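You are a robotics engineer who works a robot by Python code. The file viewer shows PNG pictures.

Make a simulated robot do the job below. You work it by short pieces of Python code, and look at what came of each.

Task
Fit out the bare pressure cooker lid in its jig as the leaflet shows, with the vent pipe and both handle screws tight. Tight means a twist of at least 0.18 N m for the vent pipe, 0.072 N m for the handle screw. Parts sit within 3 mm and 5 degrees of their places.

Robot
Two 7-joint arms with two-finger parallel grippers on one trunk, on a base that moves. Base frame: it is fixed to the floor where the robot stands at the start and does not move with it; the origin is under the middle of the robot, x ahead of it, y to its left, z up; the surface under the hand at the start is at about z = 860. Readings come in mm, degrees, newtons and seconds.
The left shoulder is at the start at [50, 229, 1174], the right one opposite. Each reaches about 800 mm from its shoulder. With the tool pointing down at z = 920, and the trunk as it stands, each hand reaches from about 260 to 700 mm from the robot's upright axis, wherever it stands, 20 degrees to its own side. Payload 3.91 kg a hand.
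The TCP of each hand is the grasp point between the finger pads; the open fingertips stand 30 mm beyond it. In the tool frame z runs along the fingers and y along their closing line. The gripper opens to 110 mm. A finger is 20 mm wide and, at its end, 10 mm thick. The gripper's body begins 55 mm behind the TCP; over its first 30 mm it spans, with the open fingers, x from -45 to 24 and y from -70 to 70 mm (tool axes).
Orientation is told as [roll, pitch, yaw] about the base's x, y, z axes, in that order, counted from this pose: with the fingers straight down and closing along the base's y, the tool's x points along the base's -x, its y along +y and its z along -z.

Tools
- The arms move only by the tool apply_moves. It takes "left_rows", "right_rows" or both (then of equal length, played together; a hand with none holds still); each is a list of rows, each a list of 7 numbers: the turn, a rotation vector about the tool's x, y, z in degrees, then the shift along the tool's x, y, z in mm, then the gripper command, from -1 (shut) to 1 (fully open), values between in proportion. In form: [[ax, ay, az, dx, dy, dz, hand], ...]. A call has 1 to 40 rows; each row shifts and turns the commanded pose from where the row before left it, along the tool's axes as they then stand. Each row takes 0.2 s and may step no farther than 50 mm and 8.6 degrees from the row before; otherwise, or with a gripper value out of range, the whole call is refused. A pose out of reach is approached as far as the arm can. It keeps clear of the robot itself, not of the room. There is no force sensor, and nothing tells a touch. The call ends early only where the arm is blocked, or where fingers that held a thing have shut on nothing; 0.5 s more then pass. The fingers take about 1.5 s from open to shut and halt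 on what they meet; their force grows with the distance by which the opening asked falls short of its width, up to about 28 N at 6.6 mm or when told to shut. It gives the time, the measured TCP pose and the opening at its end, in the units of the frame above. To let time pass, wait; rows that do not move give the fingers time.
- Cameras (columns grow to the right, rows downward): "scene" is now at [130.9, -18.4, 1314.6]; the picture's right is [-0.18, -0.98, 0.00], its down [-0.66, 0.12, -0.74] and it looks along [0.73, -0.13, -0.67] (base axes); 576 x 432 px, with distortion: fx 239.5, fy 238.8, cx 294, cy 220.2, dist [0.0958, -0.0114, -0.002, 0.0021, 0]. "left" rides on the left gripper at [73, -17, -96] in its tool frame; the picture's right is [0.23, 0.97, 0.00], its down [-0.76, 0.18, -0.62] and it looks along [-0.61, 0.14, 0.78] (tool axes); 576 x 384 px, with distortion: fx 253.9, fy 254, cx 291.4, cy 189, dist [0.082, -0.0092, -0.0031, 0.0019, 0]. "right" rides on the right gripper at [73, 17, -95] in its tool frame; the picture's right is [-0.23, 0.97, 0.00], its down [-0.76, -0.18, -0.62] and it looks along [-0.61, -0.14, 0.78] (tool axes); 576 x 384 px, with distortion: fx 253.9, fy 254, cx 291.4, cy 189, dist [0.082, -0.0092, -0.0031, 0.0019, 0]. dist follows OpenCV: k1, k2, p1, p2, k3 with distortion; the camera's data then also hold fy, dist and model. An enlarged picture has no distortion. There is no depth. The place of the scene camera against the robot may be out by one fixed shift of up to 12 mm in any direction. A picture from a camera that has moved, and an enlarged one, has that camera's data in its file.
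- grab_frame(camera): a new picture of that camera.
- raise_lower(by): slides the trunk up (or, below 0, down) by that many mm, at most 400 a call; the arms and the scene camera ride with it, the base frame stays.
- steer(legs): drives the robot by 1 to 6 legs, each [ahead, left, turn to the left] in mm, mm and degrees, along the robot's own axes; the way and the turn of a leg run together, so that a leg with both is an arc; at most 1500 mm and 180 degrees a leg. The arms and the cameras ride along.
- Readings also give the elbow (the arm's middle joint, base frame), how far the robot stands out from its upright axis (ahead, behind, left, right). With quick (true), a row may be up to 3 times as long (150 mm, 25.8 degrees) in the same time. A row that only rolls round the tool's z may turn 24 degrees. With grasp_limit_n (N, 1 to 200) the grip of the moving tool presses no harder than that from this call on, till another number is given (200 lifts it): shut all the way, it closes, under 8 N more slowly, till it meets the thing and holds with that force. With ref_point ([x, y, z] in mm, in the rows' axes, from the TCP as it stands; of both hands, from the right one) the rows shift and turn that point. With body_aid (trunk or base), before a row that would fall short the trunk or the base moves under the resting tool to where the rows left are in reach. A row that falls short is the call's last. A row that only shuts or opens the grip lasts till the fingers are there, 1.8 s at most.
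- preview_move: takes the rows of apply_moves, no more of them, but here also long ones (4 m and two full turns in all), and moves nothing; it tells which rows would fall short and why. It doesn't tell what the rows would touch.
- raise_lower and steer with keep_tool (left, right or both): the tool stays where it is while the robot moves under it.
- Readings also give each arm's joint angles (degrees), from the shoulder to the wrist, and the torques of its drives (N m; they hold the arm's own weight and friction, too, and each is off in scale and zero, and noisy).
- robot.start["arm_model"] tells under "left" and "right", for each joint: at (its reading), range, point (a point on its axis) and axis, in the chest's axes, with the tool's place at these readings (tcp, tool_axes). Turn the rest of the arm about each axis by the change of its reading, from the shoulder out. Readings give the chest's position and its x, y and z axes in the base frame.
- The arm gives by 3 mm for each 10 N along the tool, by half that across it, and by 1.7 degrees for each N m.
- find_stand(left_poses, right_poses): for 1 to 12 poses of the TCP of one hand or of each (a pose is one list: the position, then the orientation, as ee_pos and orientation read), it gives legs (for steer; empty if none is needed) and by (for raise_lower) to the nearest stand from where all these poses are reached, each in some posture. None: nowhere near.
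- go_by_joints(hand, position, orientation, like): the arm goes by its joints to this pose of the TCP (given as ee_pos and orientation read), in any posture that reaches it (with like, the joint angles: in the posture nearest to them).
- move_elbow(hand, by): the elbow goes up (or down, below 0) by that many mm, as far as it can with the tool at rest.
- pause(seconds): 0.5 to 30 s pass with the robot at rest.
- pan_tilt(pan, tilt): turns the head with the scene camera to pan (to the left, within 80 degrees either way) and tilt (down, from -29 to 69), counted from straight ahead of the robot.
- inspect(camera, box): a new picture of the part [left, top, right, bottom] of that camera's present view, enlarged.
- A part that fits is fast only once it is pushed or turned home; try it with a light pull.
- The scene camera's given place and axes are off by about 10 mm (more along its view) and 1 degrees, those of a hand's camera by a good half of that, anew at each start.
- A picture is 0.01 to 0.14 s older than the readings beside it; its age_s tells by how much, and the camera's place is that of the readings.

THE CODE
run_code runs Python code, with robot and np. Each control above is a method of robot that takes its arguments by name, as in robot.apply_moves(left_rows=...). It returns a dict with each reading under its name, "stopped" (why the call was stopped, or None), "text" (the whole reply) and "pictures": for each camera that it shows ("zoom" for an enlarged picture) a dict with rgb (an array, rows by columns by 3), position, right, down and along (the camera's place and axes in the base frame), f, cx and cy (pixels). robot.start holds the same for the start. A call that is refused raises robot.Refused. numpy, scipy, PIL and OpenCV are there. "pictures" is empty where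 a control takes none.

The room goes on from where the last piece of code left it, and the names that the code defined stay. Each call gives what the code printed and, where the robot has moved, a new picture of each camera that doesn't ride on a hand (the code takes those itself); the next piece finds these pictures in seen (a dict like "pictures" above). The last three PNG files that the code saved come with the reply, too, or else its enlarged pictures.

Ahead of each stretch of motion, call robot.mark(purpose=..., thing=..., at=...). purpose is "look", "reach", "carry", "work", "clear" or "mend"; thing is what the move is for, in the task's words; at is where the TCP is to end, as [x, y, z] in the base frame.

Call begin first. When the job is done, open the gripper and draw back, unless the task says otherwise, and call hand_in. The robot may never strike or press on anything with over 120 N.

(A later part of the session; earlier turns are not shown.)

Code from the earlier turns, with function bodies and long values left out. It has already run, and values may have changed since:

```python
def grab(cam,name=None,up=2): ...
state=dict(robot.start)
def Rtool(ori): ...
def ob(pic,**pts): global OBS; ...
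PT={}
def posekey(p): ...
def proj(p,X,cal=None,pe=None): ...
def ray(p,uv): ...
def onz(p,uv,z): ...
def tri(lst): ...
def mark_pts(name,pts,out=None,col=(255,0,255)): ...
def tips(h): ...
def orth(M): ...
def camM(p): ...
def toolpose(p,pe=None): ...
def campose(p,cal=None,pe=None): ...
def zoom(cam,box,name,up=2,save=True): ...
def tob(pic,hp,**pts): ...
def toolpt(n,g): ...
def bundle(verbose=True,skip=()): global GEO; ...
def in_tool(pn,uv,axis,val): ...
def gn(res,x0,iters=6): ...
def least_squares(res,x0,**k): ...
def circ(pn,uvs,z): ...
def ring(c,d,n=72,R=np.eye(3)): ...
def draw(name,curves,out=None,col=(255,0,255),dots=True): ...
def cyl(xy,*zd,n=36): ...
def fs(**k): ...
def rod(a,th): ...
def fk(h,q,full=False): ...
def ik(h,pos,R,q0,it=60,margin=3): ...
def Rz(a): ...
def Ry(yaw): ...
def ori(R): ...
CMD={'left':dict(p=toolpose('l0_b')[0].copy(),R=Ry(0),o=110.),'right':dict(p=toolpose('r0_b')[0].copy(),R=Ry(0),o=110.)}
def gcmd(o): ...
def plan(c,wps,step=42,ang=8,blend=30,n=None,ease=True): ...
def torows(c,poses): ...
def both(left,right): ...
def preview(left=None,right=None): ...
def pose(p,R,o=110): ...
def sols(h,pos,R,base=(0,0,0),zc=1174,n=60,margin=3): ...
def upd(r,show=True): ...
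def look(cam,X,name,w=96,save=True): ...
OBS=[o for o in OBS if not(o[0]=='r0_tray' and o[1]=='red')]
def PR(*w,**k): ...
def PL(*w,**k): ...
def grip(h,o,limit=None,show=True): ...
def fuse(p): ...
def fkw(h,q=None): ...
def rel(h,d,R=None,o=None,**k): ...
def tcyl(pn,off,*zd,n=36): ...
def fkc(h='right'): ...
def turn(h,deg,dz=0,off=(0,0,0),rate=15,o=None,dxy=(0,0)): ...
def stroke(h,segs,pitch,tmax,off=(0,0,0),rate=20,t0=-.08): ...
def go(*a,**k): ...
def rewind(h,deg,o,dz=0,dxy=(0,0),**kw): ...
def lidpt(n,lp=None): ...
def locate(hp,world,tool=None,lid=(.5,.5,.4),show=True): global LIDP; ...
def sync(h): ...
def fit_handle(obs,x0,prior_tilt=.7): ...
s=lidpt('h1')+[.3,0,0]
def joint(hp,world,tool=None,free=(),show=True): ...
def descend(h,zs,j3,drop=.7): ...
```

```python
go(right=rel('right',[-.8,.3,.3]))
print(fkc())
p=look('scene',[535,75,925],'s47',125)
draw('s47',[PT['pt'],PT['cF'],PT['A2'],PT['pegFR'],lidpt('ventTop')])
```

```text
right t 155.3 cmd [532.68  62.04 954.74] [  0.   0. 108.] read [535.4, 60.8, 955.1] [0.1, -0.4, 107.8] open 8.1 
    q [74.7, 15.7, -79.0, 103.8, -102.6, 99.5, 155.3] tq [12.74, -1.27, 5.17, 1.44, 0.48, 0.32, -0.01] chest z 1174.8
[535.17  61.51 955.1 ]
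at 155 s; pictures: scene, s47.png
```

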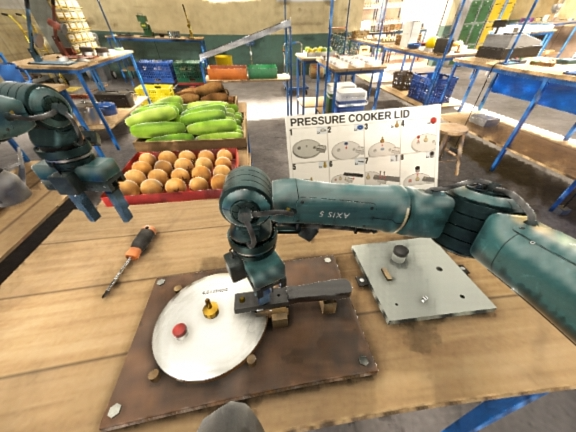

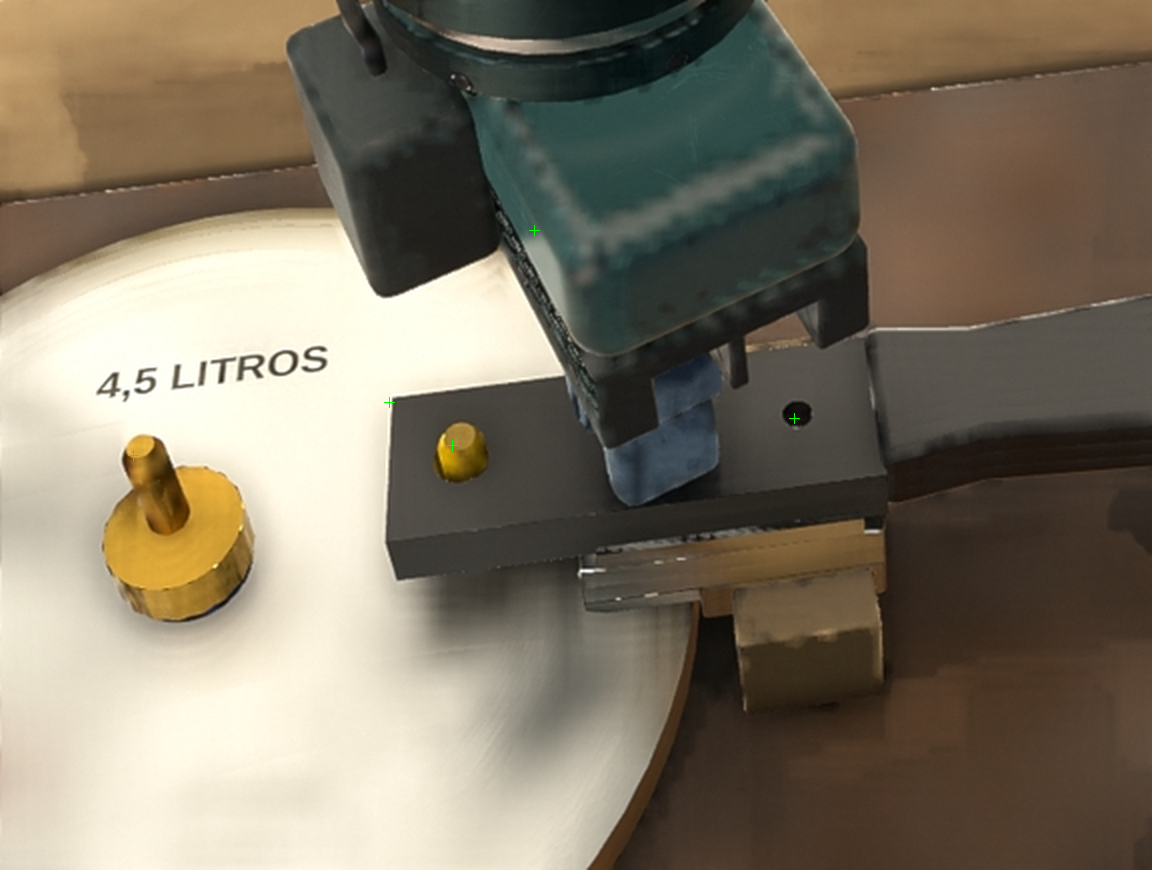

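```python
c=CMD['right']['p']; v=PT['scr2']
robot.mark(purpose='clear',thing='handle screw',at=[c[0],c[1],985])
grip('right',18,show=False)
robot.mark(purpose='reach',thing='second handle screw',at=[v[0],v[1],910])
ps=PR(([c[0],c[1],988],112,18),([515,-100,988],-135,18),([v[0],v[1],965],-22,18),([v[0],v[1],935],-22,18),blend=15,ang=20)
ps+=plan(ps[-1],[([v[0],v[1],921],)],step=7)
go(right=ps)
p=look('right',[v[0],v[1],886],'r48',96)
draw('r48',cyl(v,(884.5,6.8),(883,9),(880,9),(872,5),n=24)); print(toolpose('r48')[0])
p=look('scene',[535,75,925],'s48',115)
draw('s48',[PT['pt'],PT['cF'],PT['A2'],PT['pegFR'],lidpt('ventTop')])
```

```text
Traceback (most recent call last):
  File "code85", line 8, in <module>
    go(right=ps)
    ~~^^^^^^^^^^
  File "code41", line 13, in go
    with contextlib.redirect_stdout(f): r=_go(*a,**k)
                                          ~~~^^^^^^^^
  File "code22", line 12, in go
    r=upd(robot.apply_moves(**{a:b[i:i+40] for a,b in k.items()},**kw),False)
          ~~~~~~~~~~~~~~~~~^^^^^^^^^^^^^^^^^^^^^^^^^^^^^^^^^^^^^^^^^^^
Refused: row 3 steps farther than a row can; nothing moved
at 156 s; pictures: scene
```

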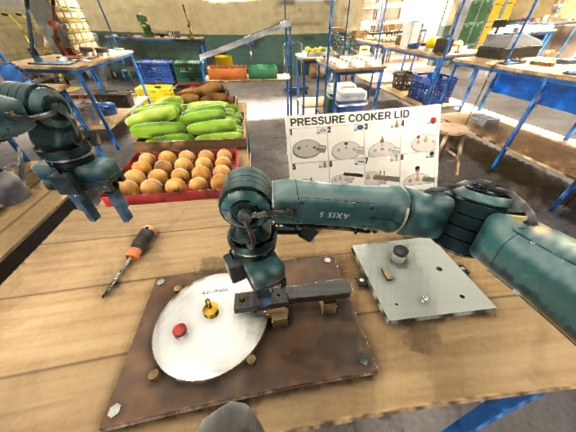

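```python
ps=PR(([c[0],c[1],988],128,18),([515,-100,988],-135,18),([v[0],v[1],965],-45,18),([v[0],v[1],935],-22,18),blend=15,ang=8.4)
ps+=plan(ps[-1],[([v[0],v[1],921],)],step=7)
go(right=ps)
p=look('right',[v[0],v[1],886],'r48',96)
draw('r48',cyl(v,(884.5,6.8),(883,9),(880,9),(872,5),n=24)); print(toolpose('r48')[0])
p=look('scene',[535,75,925],'s48',115)
draw('s48',[PT['pt'],PT['cF'],PT['A2'],PT['pegFR'],lidpt('ventTop')])
```

```text
right t 162.8 cmd [ 496.58 -252.76  921.  ] [  0.   0. -22.] read [496.5, -251.2, 921.7] [0.3, 0.1, -22.1] open 18.1 
    q [71.1, 74.7, -81.8, 122.3, -99.3, 84.0, -112.7] tq [8.68, 2.15, 5.42, 0.25, 0.18, -0.04, 0.01] chest z 1175.0
[ 496.23 -252.38  921.07]
at 163 s; pictures: scene, r48.png, s48.png
```

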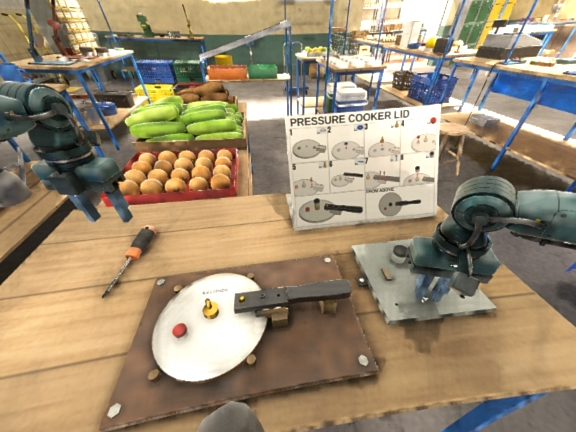

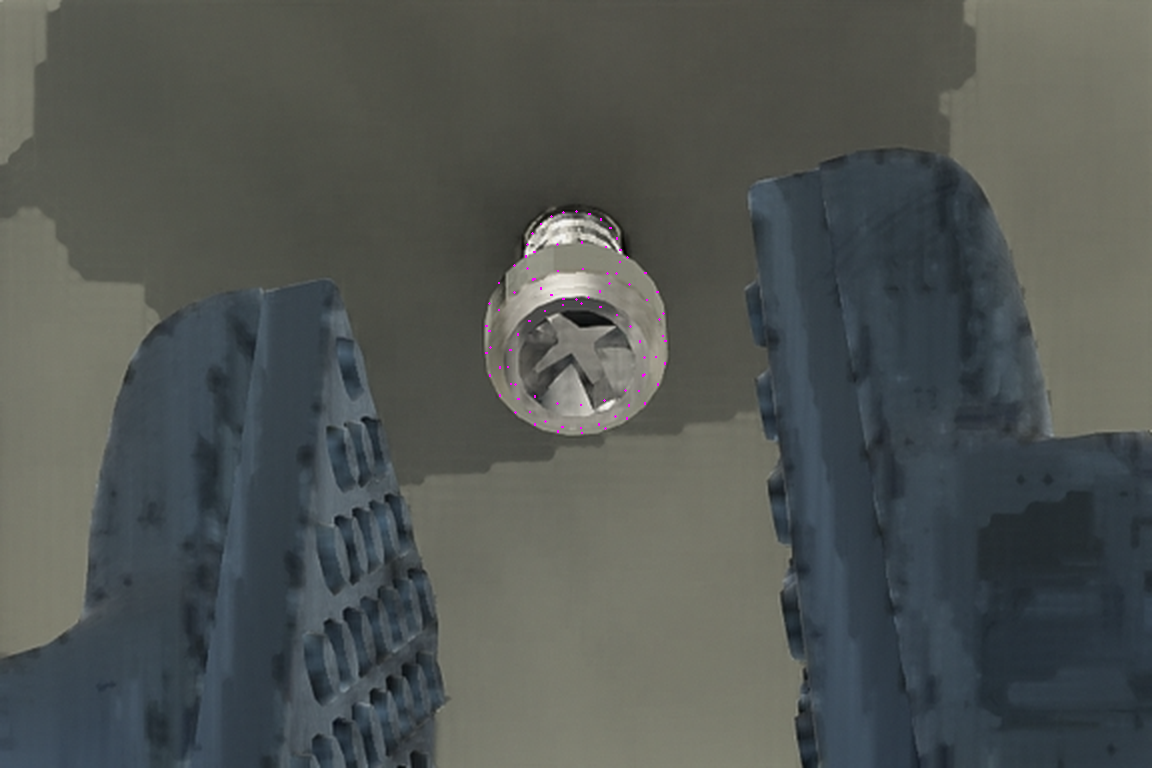

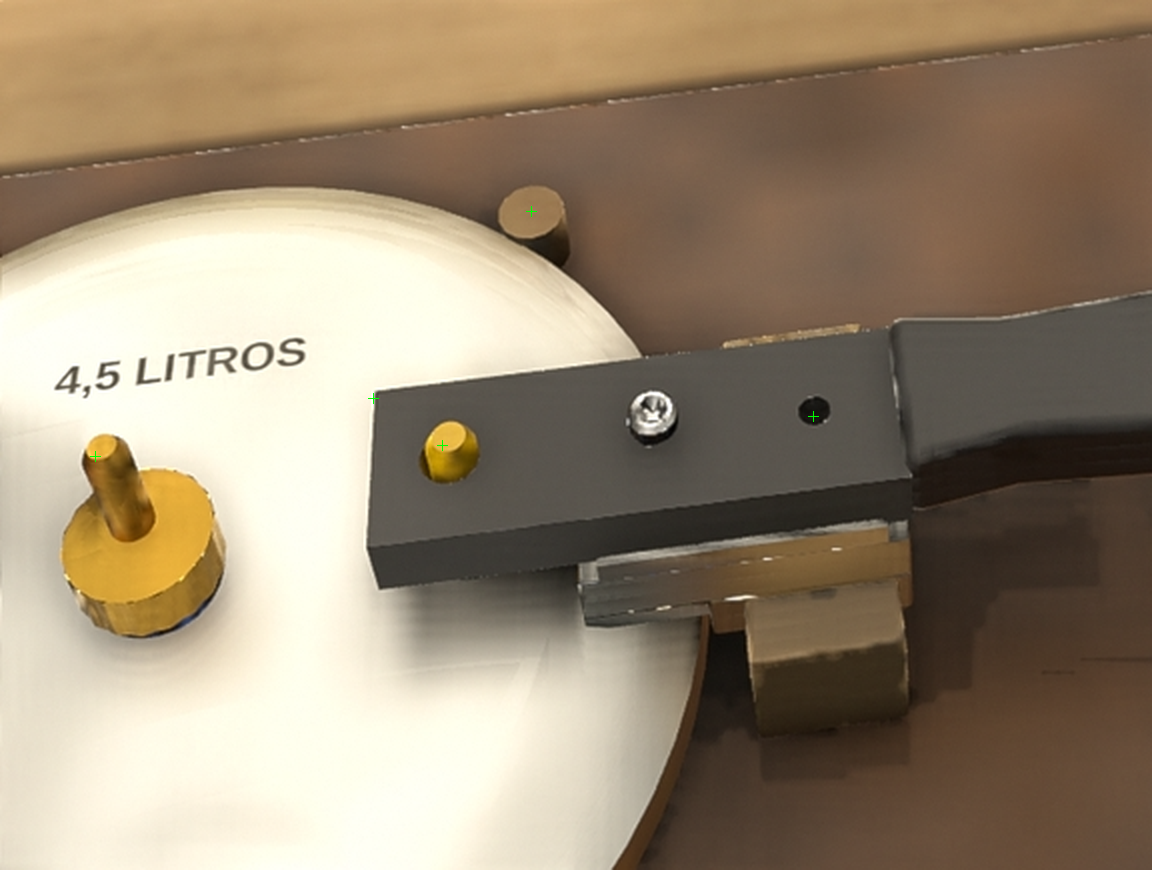

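```python
locate(None,{'s48':dict(pegFR=(532,211))})
for n,uv in dict(A2=(814,410),cF=(375,392),pt=(450,436)).items(): PT[n]=onz('s48',uv,PT[n][2]); print(n,PT[n])
PT['S1']=onz('s48',(652,411),931); print('S1',PT['S1'],'vent',onz('s48',(102,447),940.7)-lidpt('ventTop'))
ps=rel('right',[.1,-.15,-11.6],o=16,step=6)
go(right=ps+[ps[-1],dict(ps[-1],o=0)],grasp_limit_n=20)
assert state['right_opening']>6
s=PT['A2']+[0,-.3,0]; c=CMD['right']['p']
robot.mark(purpose='carry',thing='second handle screw',at=[s[0],s[1],957])
ps=PR(([c[0],c[1],927],),step=6,ease=False)
ps+=plan(ps[-1],[([c[0],c[1],1003],-22,0),([s[0],s[1]-6,1000],-22,0)],blend=18,step=36)
ps+=plan(ps[-1],[([s[0]+.3,s[1],986],)],step=6)
go(right=ps)
p=look('right',[s[0],s[1]+8,935],'r49',190)
C=tcyl('r49',(0,0),(25,6.8),(29.5,9),(49.7,5),n=24)+cyl(PT['A2'],(925,5.8),n=16)
draw('r49',C); print(toolpose('r49')[0])
p=look('scene',[s[0],s[1]+15,940],'s49',96); draw('s49',C)
```

```text
lid [ 0.49  0.07 -0.94] res [-0.   0.1]
A2 [532.29  31.41 925.03]
cF [554.37 110.16 923.49]
pt [537.14  96.17 930.73]
S1 [534.37  60.3  931.  ] vent [ 1.6 -0.8  0. ]
right t 164.3 cmd [ 496.68 -252.91  909.4 ] [  0.   0. -22.] read [496.6, -254.7, 910.0] [0.3, 0.1, -22.1] open 8.3 
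    q [69.7, 74.5, -82.5, 121.6, -100.7, 82.3, -112.9] tq [8.08, 1.83, 5.31, 0.53, 0.12, -0.12, -0.08] chest z 1175.0
right t 168.4 cmd [532.59  31.11 986.  ] [  0.   0. -22.] read [534.7, 30.6, 985.0] [0.3, 0.1, -22.1] open 8.3 
    q [82.9, 21.8, -82.0, 108.2, -94.5, 96.8, -74.7] tq [12.58, -0.47, 5.84, -0.05, 0.05, -0.21, -0.03] chest z 1173.1
[533.08  31.16 985.52]
at 168 s; pictures: scene, r49.png, s49.png
```

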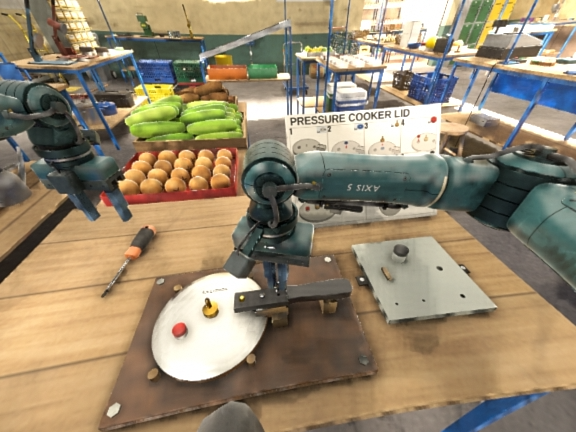

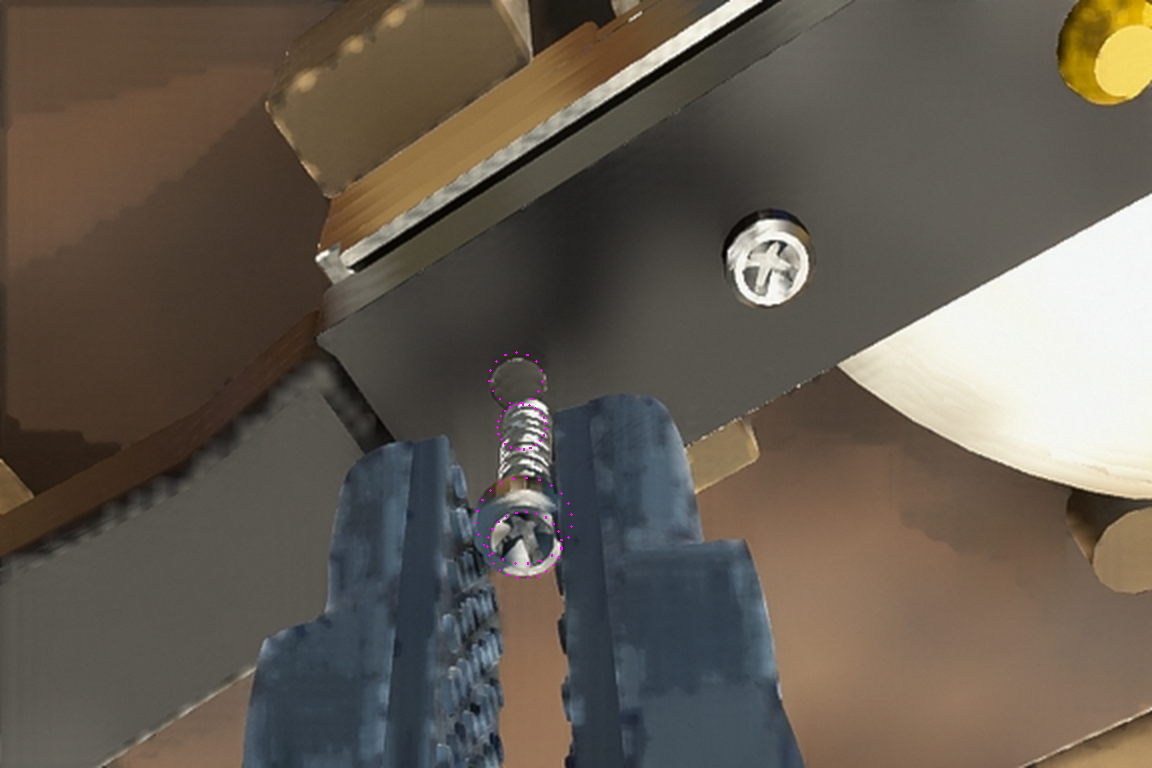

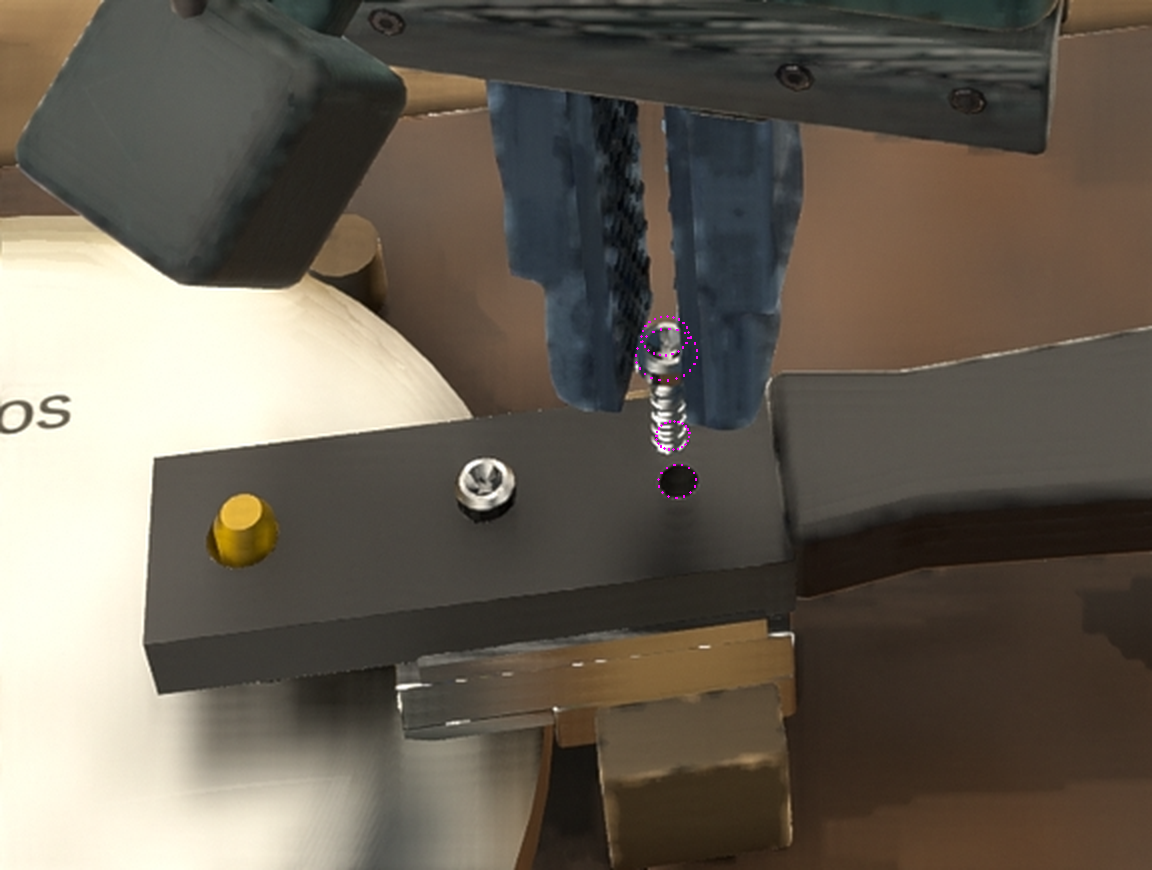

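```python
T,R,F2=joint('r49',{'r49':dict(A2=(518.5,384),pt=(1125,61),S1=(772,268),tip=(526,423)),
 's49':dict(A2=(678,481.5),pt=(242,511.5),cF=(155,459),S1=(485,480),tip=(669.5,439))},{'s49':dict(b2=(386,21),b3=(794,76),b4=(967,100))},free=['tip','S1'])
PT['S1']=F2['S1'].copy()
tipT=in_tool('r49',(526,423),2,49.7); d=PT['A2']+[0,-.3,0]-(T+R@tipT); print(tipT,'shift',d)
f0=fkc()-T
go(right=rel('right',[d[0]*.6,d[1]*.6,d[2]+1.5],step=4)); print('est',fkc()-f0)
p=look('right',[s[0],s[1]+8,930],'r50',170)
p=look('scene',[s[0],s[1]+15,935],'s50',96)
```

```text
T [532.61  31.15 985.16] [  0.26   0.16 -22.13] T-cmd [ 0.02  0.03 -0.84] res [ 0.5 -0.5 -0.6 -0.4 -0.1  0.1 -0.1  0.3  0.1 -0.9  1.3 -0.1 -1.2  0.1 -0.1  0.1 -0.2  0.2 -0.5  0.1  0.3  0.5  0.3 -0.1]
tip [532.12  32.22 936.36] tool [ 0.73  0.59 48.81]
S1 [535.33  60.25 929.97] tool [ 8.29 27.74 55.34]
[ 0.35  0.53 49.7 ] shift [ -0.15  -0.91 -10.43]
right t 169.6 cmd [532.5   30.56 977.07] [  0.   0. -22.] read [531.7, 30.5, 977.2] [0.3, 0.0, -22.1] open 8.3 
    q [82.1, 22.2, -82.6, 108.5, -95.5, 96.1, -74.8] tq [12.66, -0.82, 5.77, -0.28, 0.1, -0.15, -0.06] chest z 1173.1
est [532.26  29.59 977.22]
at 170 s; pictures: scene, r50.png, s50.png
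```

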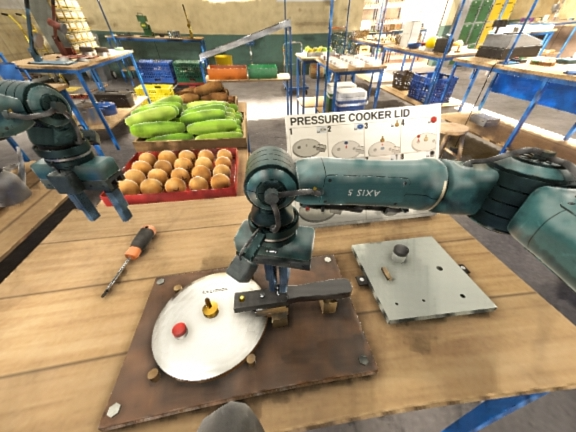

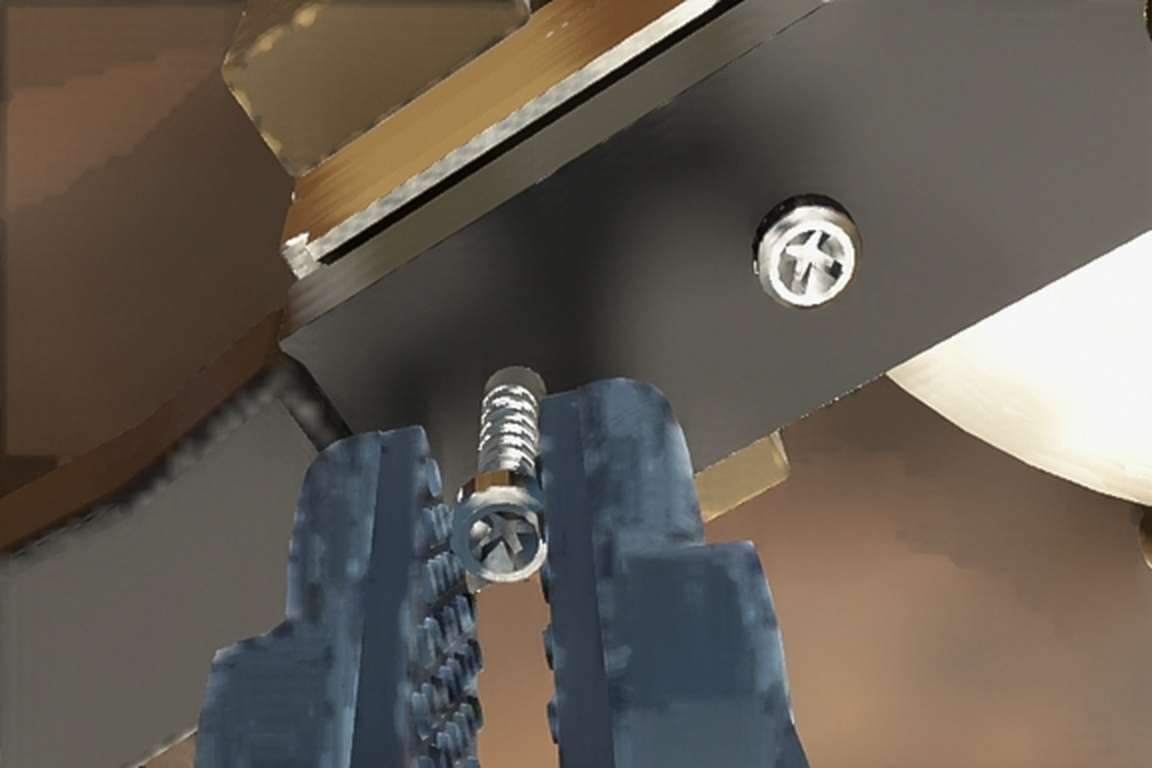

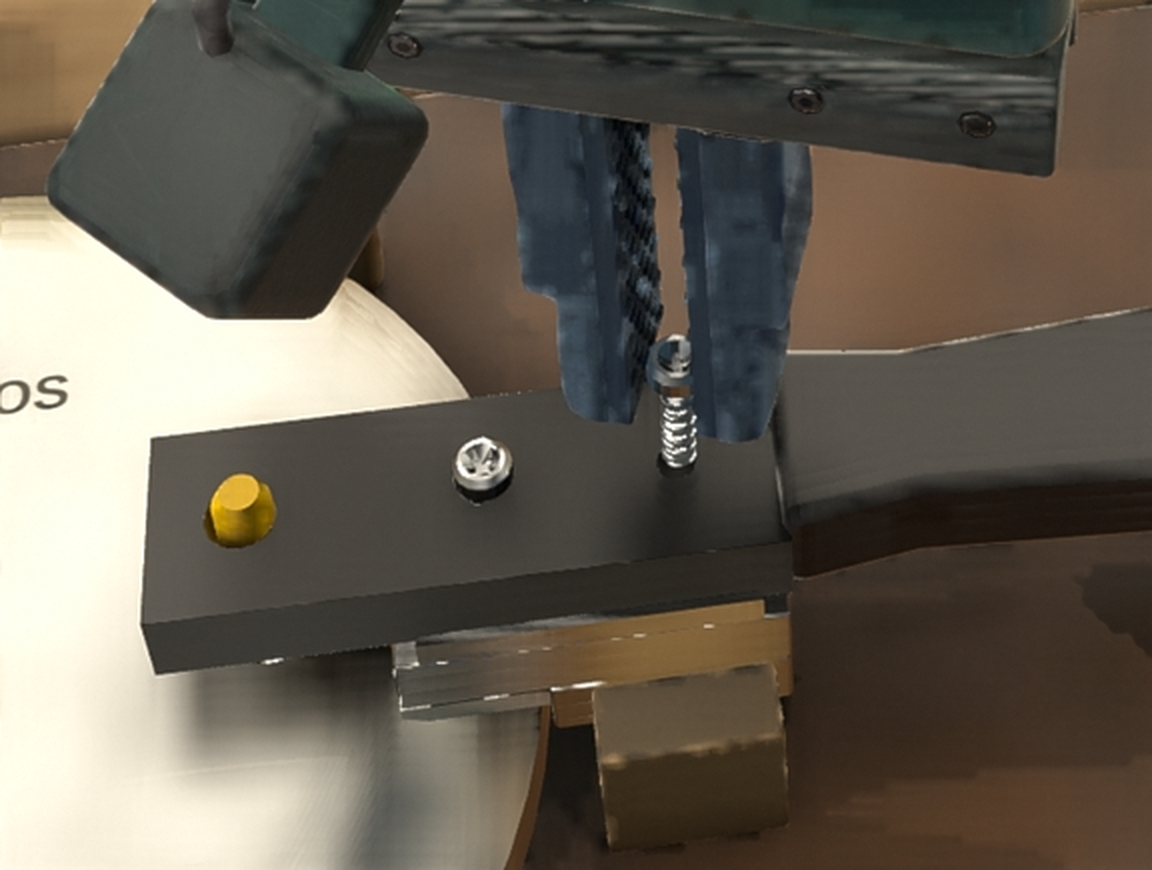

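```python
CMD['right']['p']=CMD['right']['p'].copy()
go(right=rel('right',[-.05,.08,-6],step=2))
print('est',fkc()-f0)
p=look('right',[s[0],s[1]+8,930],'r51',170)
draw('r51',tcyl('r51',(0,0),(25,6.8),(29.5,9),n=24))
```

```text
right t 171.0 cmd [532.45  30.64 971.07] [  0.   0. -22.] read [533.1, 30.7, 973.2] [0.3, 0.1, -22.1] open 8.3 
    q [81.7, 22.1, -83.0, 108.3, -96.1, 95.6, -74.9] tq [13.08, -0.28, 5.88, -0.4, 0.14, -0.09, -0.08] chest z 1173.1
est [532.94  30.52 972.67]
at 171 s; pictures: scene, r51.png
```

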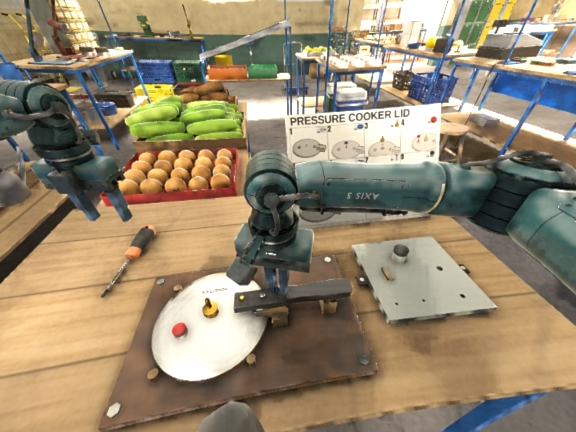

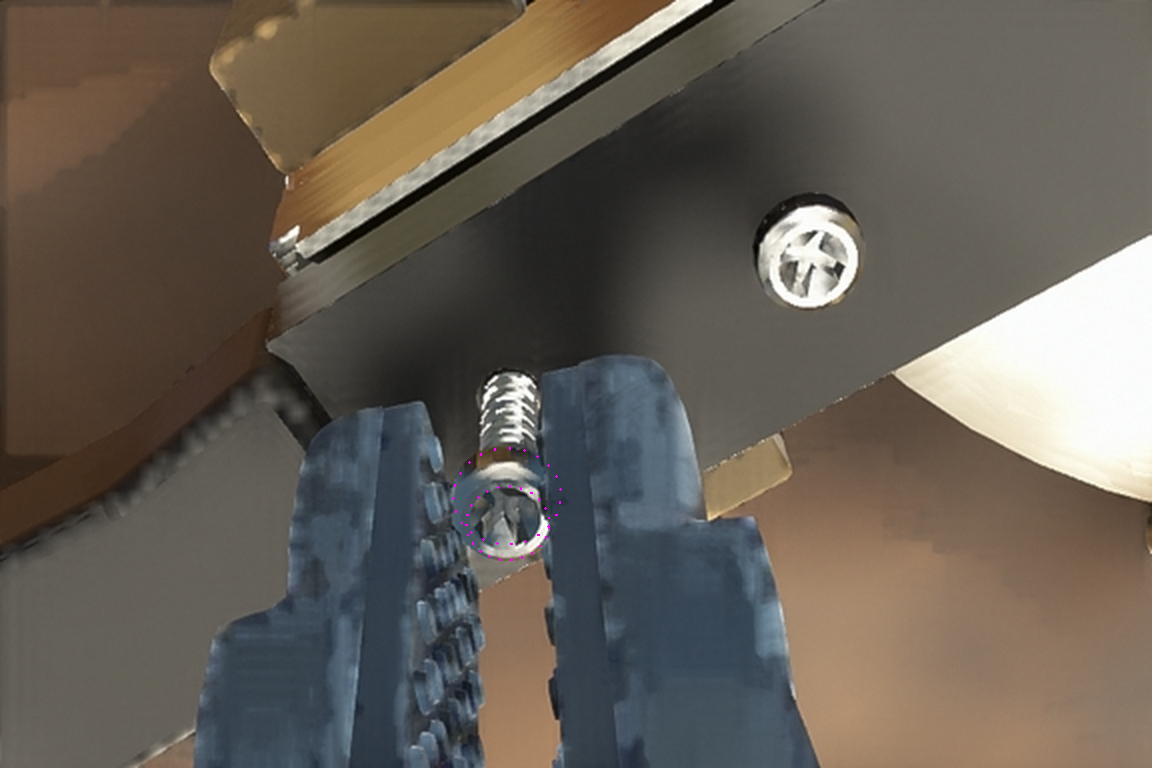

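```python
go(right=turn('right',62,-9,rate=8.4,dxy=(-.2,-.2)))
print('est',fkc()-f0)
descend('right',[958.5,956.5,955.2],5.8,.6)
p=look('right',[s[0],s[1]+8,928],'r52',170)
draw('r52',tcyl('r52',(0,0),(25,6.8),(29.5,9),n=24))
p=look('scene',[s[0],s[1]+15,935],'s52',96)
```

```text
right t 173.2 cmd [532.25  30.44 962.07] [  0.   0. -84.] read [533.8, 30.6, 964.3] [0.3, 0.3, -84.1] open 8.3 
    q [78.8, 21.9, -81.5, 108.2, -98.7, 97.0, -13.3] tq [13.25, -0.69, 5.97, -0.14, 0.12, -0.01, -0.06] chest z 1173.1
est [533.31  29.88 963.74]
958.5 read [532.1, 29.7, 961.1] fk [532.39  29.69 960.72] tq [12.44, -0.16, 5.76, 0.2, 0.06, -0.06, -0.07] open 8.3
956.5 read [533.9, 29.7, 957.5] fk [533.82  29.92 958.2 ] tq [13.87, -0.7, 6.62, 0.1, -0.13, -0.27, -0.03] open 8.3
955.2 read [533.9, 29.7, 957.5] fk [533.82  29.92 958.2 ] tq [12.4, -0.37, 5.8, 0.28, -0.1, -0.38, -0.04] open 8.3
at 175 s; pictures: scene, r52.png, s52.png
```

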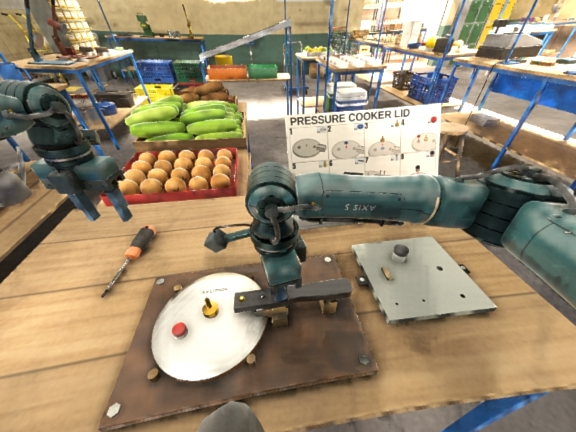

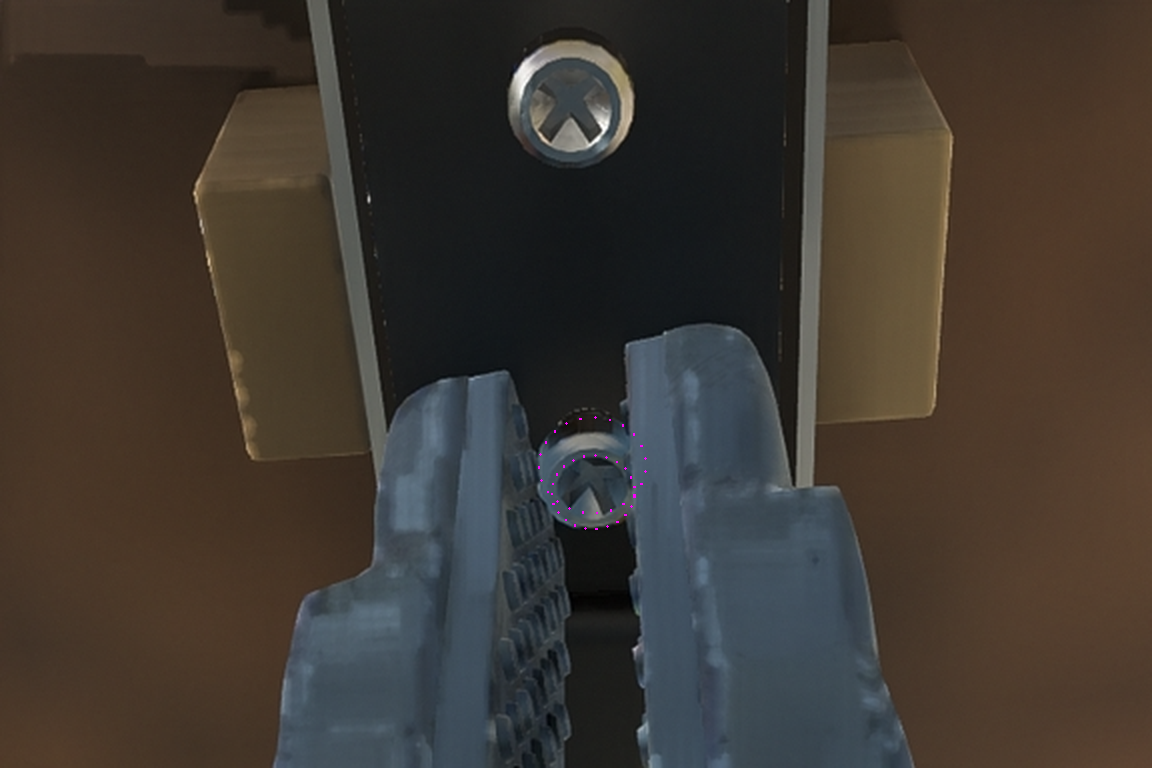

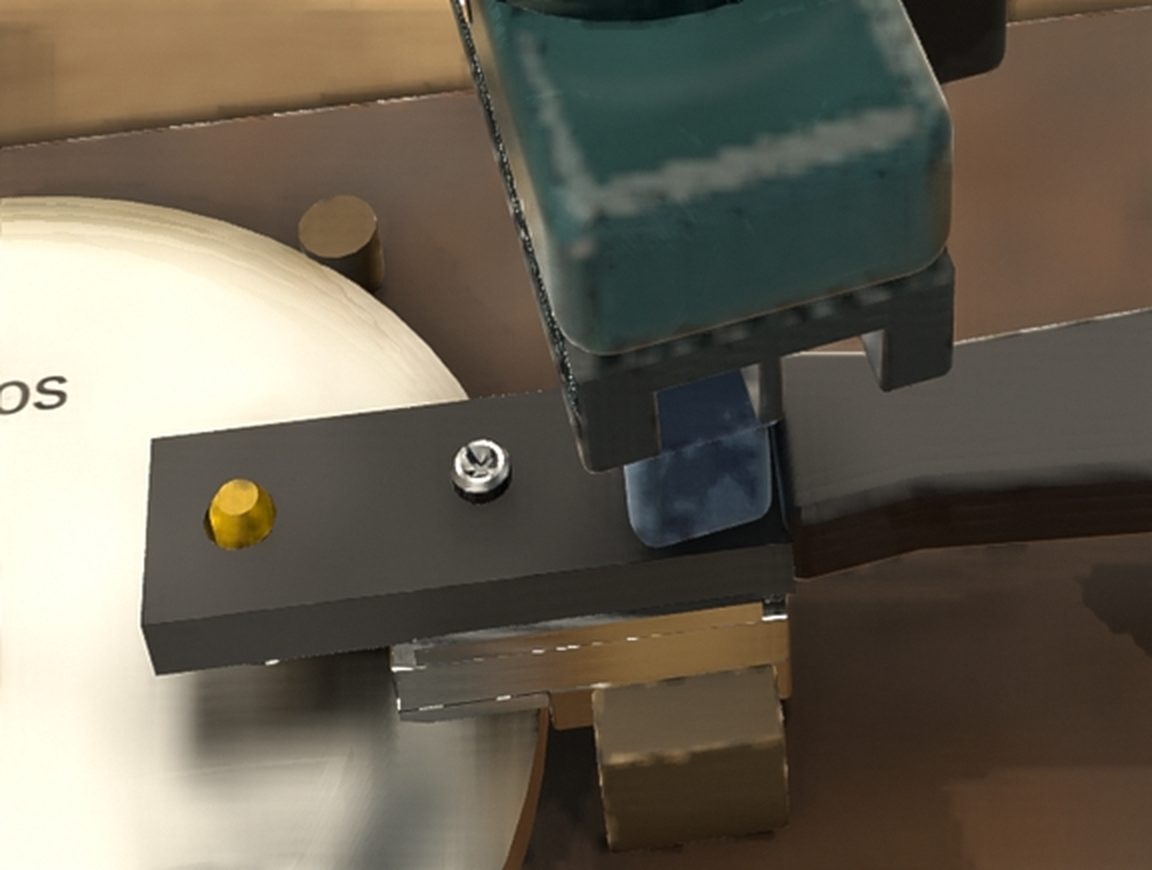

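```python
p=zoom('left',[190,0,390,133],'l52')
p=look('scene',[750,356,872],'s52d',120)
ob('l38',dTip=(531,500))
tipW=tri([(o[0],o[2]) for o in OBS if o[1]=='dTip']); print(tipW,PT['dCol'],PT['dHole'])
for (a,b),z in ((((544,258),(625,262)),871),(((552,218),(629,232)),872),(((556,140),(662,160)),874),(((578,0),(703,20)),876)):
    A=onz('l38',a,z);B=onz('l38',b,z); m=(A+B)/2; u=m-tipW; print(m,np.linalg.norm(u),np.degrees(np.arctan2(u[1],u[0])),abs(np.cross(u/np.linalg.norm(u),A-B)[2]))
def axis_rings(tip,u,prof,n=24):
    u=u/np.linalg.norm(u); a=np.cross(u,[0,1,0.01]); a/=np.linalg.norm(a); Rm=np.array([a,np.cross(u,a),u]).T
    return [ring(tip+u*s_,d_,n,Rm) for s_,d_ in prof]
PROF=[(0,2),(15,6),(100,6),(108,28),(122,25),(150,33),(190,29),(200,22)]
uW=np.array([np.cos(np.radians(-13.2)),np.sin(np.radians(-13.2)),np.tan(np.radians(4.5))]); uW/=np.linalg.norm(uW)
draw('l52',axis_rings(tipW,uW,PROF)); draw('s52d',axis_rings(tipW,uW,PROF))
```

```text
[649.79 378.81 864.84] [748.15 356.02 870.46] [832.85 332.41 891.01]
[756.99 353.49 871.  ] 110.32076847872179 -13.290827020798643 27.032255377791373
[768.75 351.29 872.  ] 122.31260209070074 -13.024710816040725 25.54204138746708
[791.48 345.37 874.  ] 145.8643639687767 -13.27972996301941 32.83673018186249
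[826.57 337.05 876.  ] 181.98560653516145 -13.289949243817013 34.34911857741226
at 175 s; pictures: l52.png, s52d.png
```

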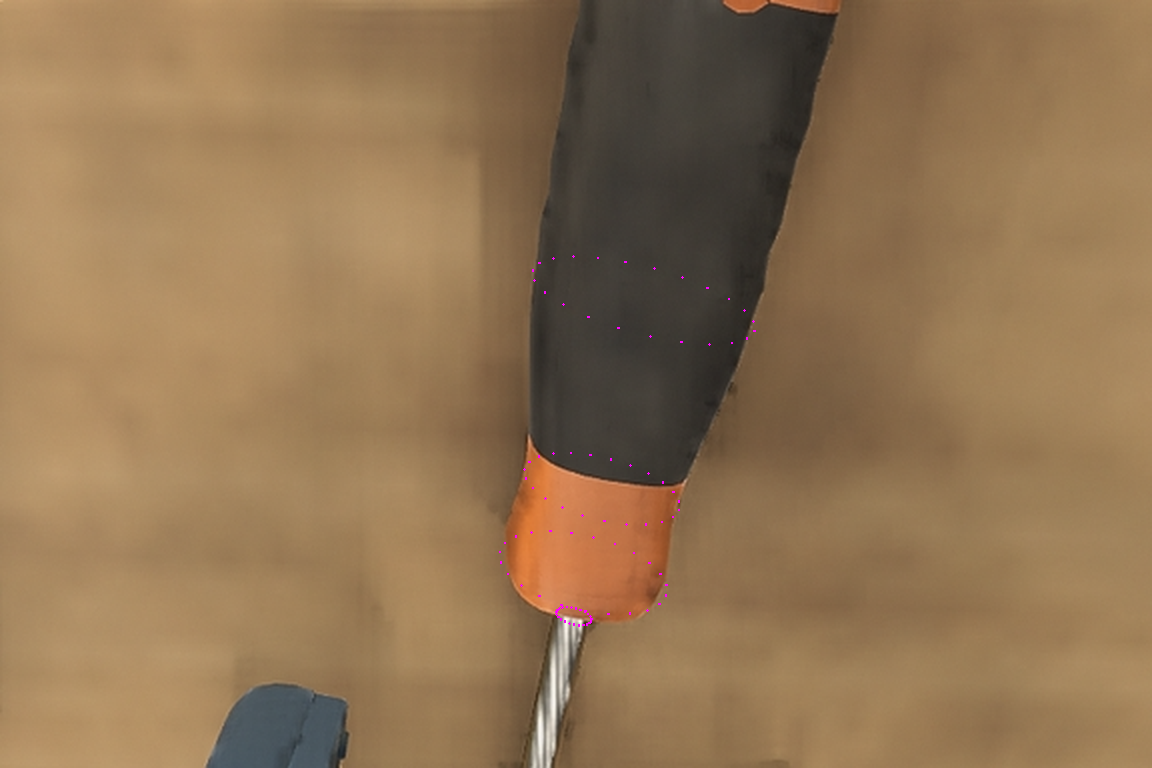

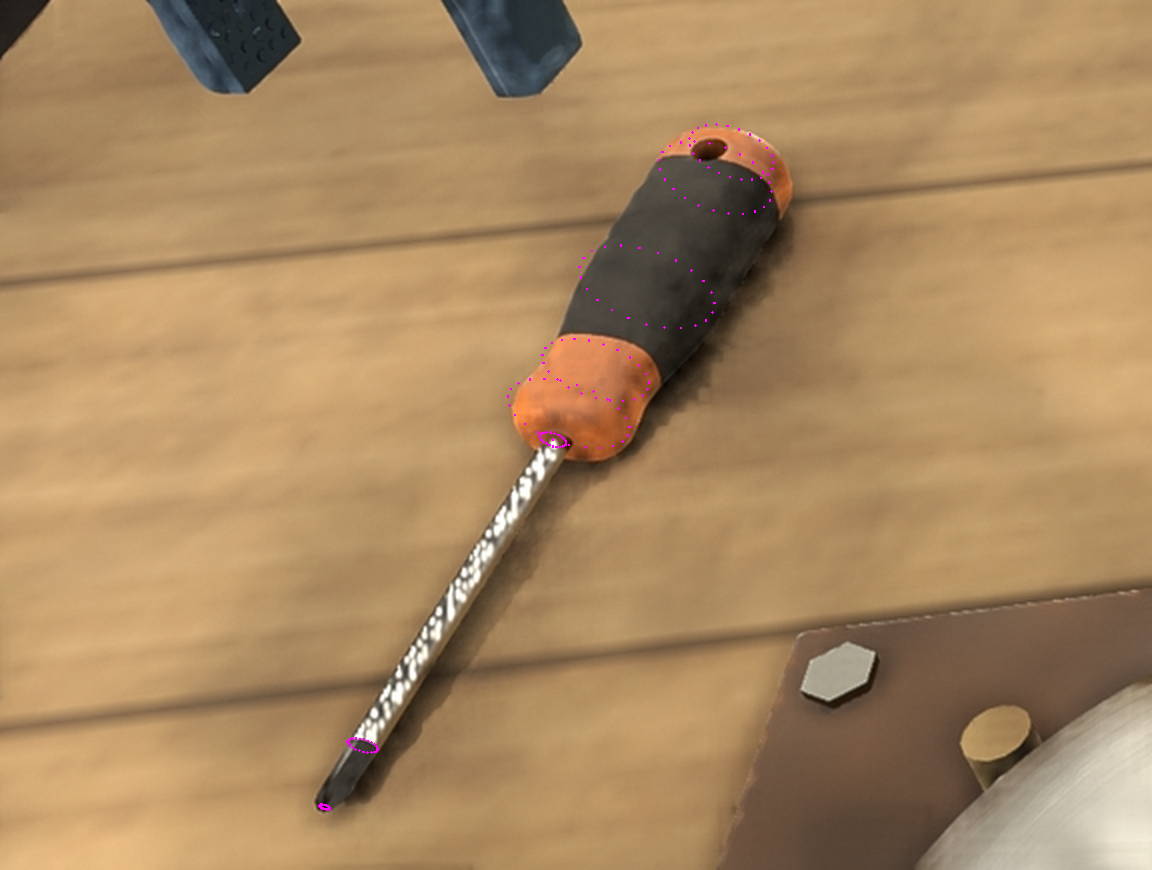

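```python
uW=np.array([np.cos(np.radians(-13.3)),np.sin(np.radians(-13.3)),np.tan(np.radians(3.7))]); uW/=np.linalg.norm(uW)
def frame(x,z):
    x=np.array(x,float); x/=np.linalg.norm(x); z=np.array(z,float); z=z-x*(x@z); z/=np.linalg.norm(z); return np.array([x,np.cross(z,x),z]).T
RpickD=frame(uW,[0,0,-1]); PpickD=tipW+uW*122-RpickD[:,2]*21; print(PpickD,ori(RpickD))
Rho=frame([0,0,1],[np.cos(np.radians(-80)),np.sin(np.radians(-80)),0]); AXho=np.array([560,160,1097.]); Pho=AXho-Rho[:,2]*21
PT['S2']=np.array([532.9,30.3,932.3]); print('S1',onz('r52',(571,112),931),'S2',onz('r52',(594,487),932.3))
c=CMD['right']['p']
r=preview(left=[pose(PpickD,RpickD),pose(PpickD+[0,0,100],RpickD),pose(Pho,Rho),pose(Pho,Rho),pose(Pho,Rho)],right=[pose([c[0],c[1],1000],-100),pose([550,40,1220],10),pose([550,40,1220],10),pose([560,160,1220],10),pose([560,160,1143],10)])
if 'every row' in r['text']:
    robot.mark(purpose='work',thing='second handle screw',at=list(map(float,c)))
    go(right=turn('right',19,0,rate=10))
    robot.mark(purpose='clear',thing='second handle screw',at=[550,40,1220])
    grip('right',16,show=False)
    robot.mark(purpose='reach',thing='screwdriver',at=list(map(float,PpickD)))
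    pr=PR(([c[0],c[1],985],-101,16),([550,40,1220],10,54),blend=12,ang=8.4)
    pl=PL((PpickD+[0,0,50],RpickD,50),(PpickD+[0,0,1.5],RpickD,46),n=len(pr),blend=15)
    go(left=pl,right=pr)
    p=look('left',tipW+uW*122,'l53',330); draw('l53',axis_rings(tipW,uW,PROF)); print(toolpose('l53')[0])
    p=look('scene',[534,60,928],'s53',96)
```

```text
[766.95 351.11 893.67] [  0.    3.7 166.7]
S1 [534.5   60.75 931.  ] S2 [532.7   31.52 932.3 ]
every row is in reach
right t 175.9 cmd [532.25  30.44 955.2 ] [   0.    0. -103.] read [533.7, 29.7, 957.4] [0.0, 0.2, -103.2] open 7.9 
    q [77.3, 21.8, -81.1, 108.2, -100.0, 97.3, 5.6] tq [12.9, -0.47, 5.84, 0.32, 0.09, -0.12, -0.11] chest z 1173.1
left t 180.2 cmd [766.95 351.11 895.17] [  0.    3.7 166.7] read [767.1, 350.3, 893.4] [0.4, 3.3, 166.6] open 46.9 
    q [88.0, 34.4, -106.8, 56.1, -81.4, 70.8, 9.9] tq [14.85, 1.76, 4.22, -0.6, -0.23, -0.24, -0.07] chest z 1176.1
right t 180.2 cmd [ 550.   40. 1220.] [ 0.  0. 10.] read [549.8, 36.9, 1222.1] [0.3, 0.1, 10.0] open 53.0 
    q [120.3, 16.3, -85.4, 86.5, -60.8, 103.7, -117.5] tq [12.94, 0.92, 4.98, -2.81, 0.11, -0.14, -0.01] chest z 1176.1
[766.45 351.17 894.32]
at 180 s; pictures: scene, l53.png, s53.png
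```

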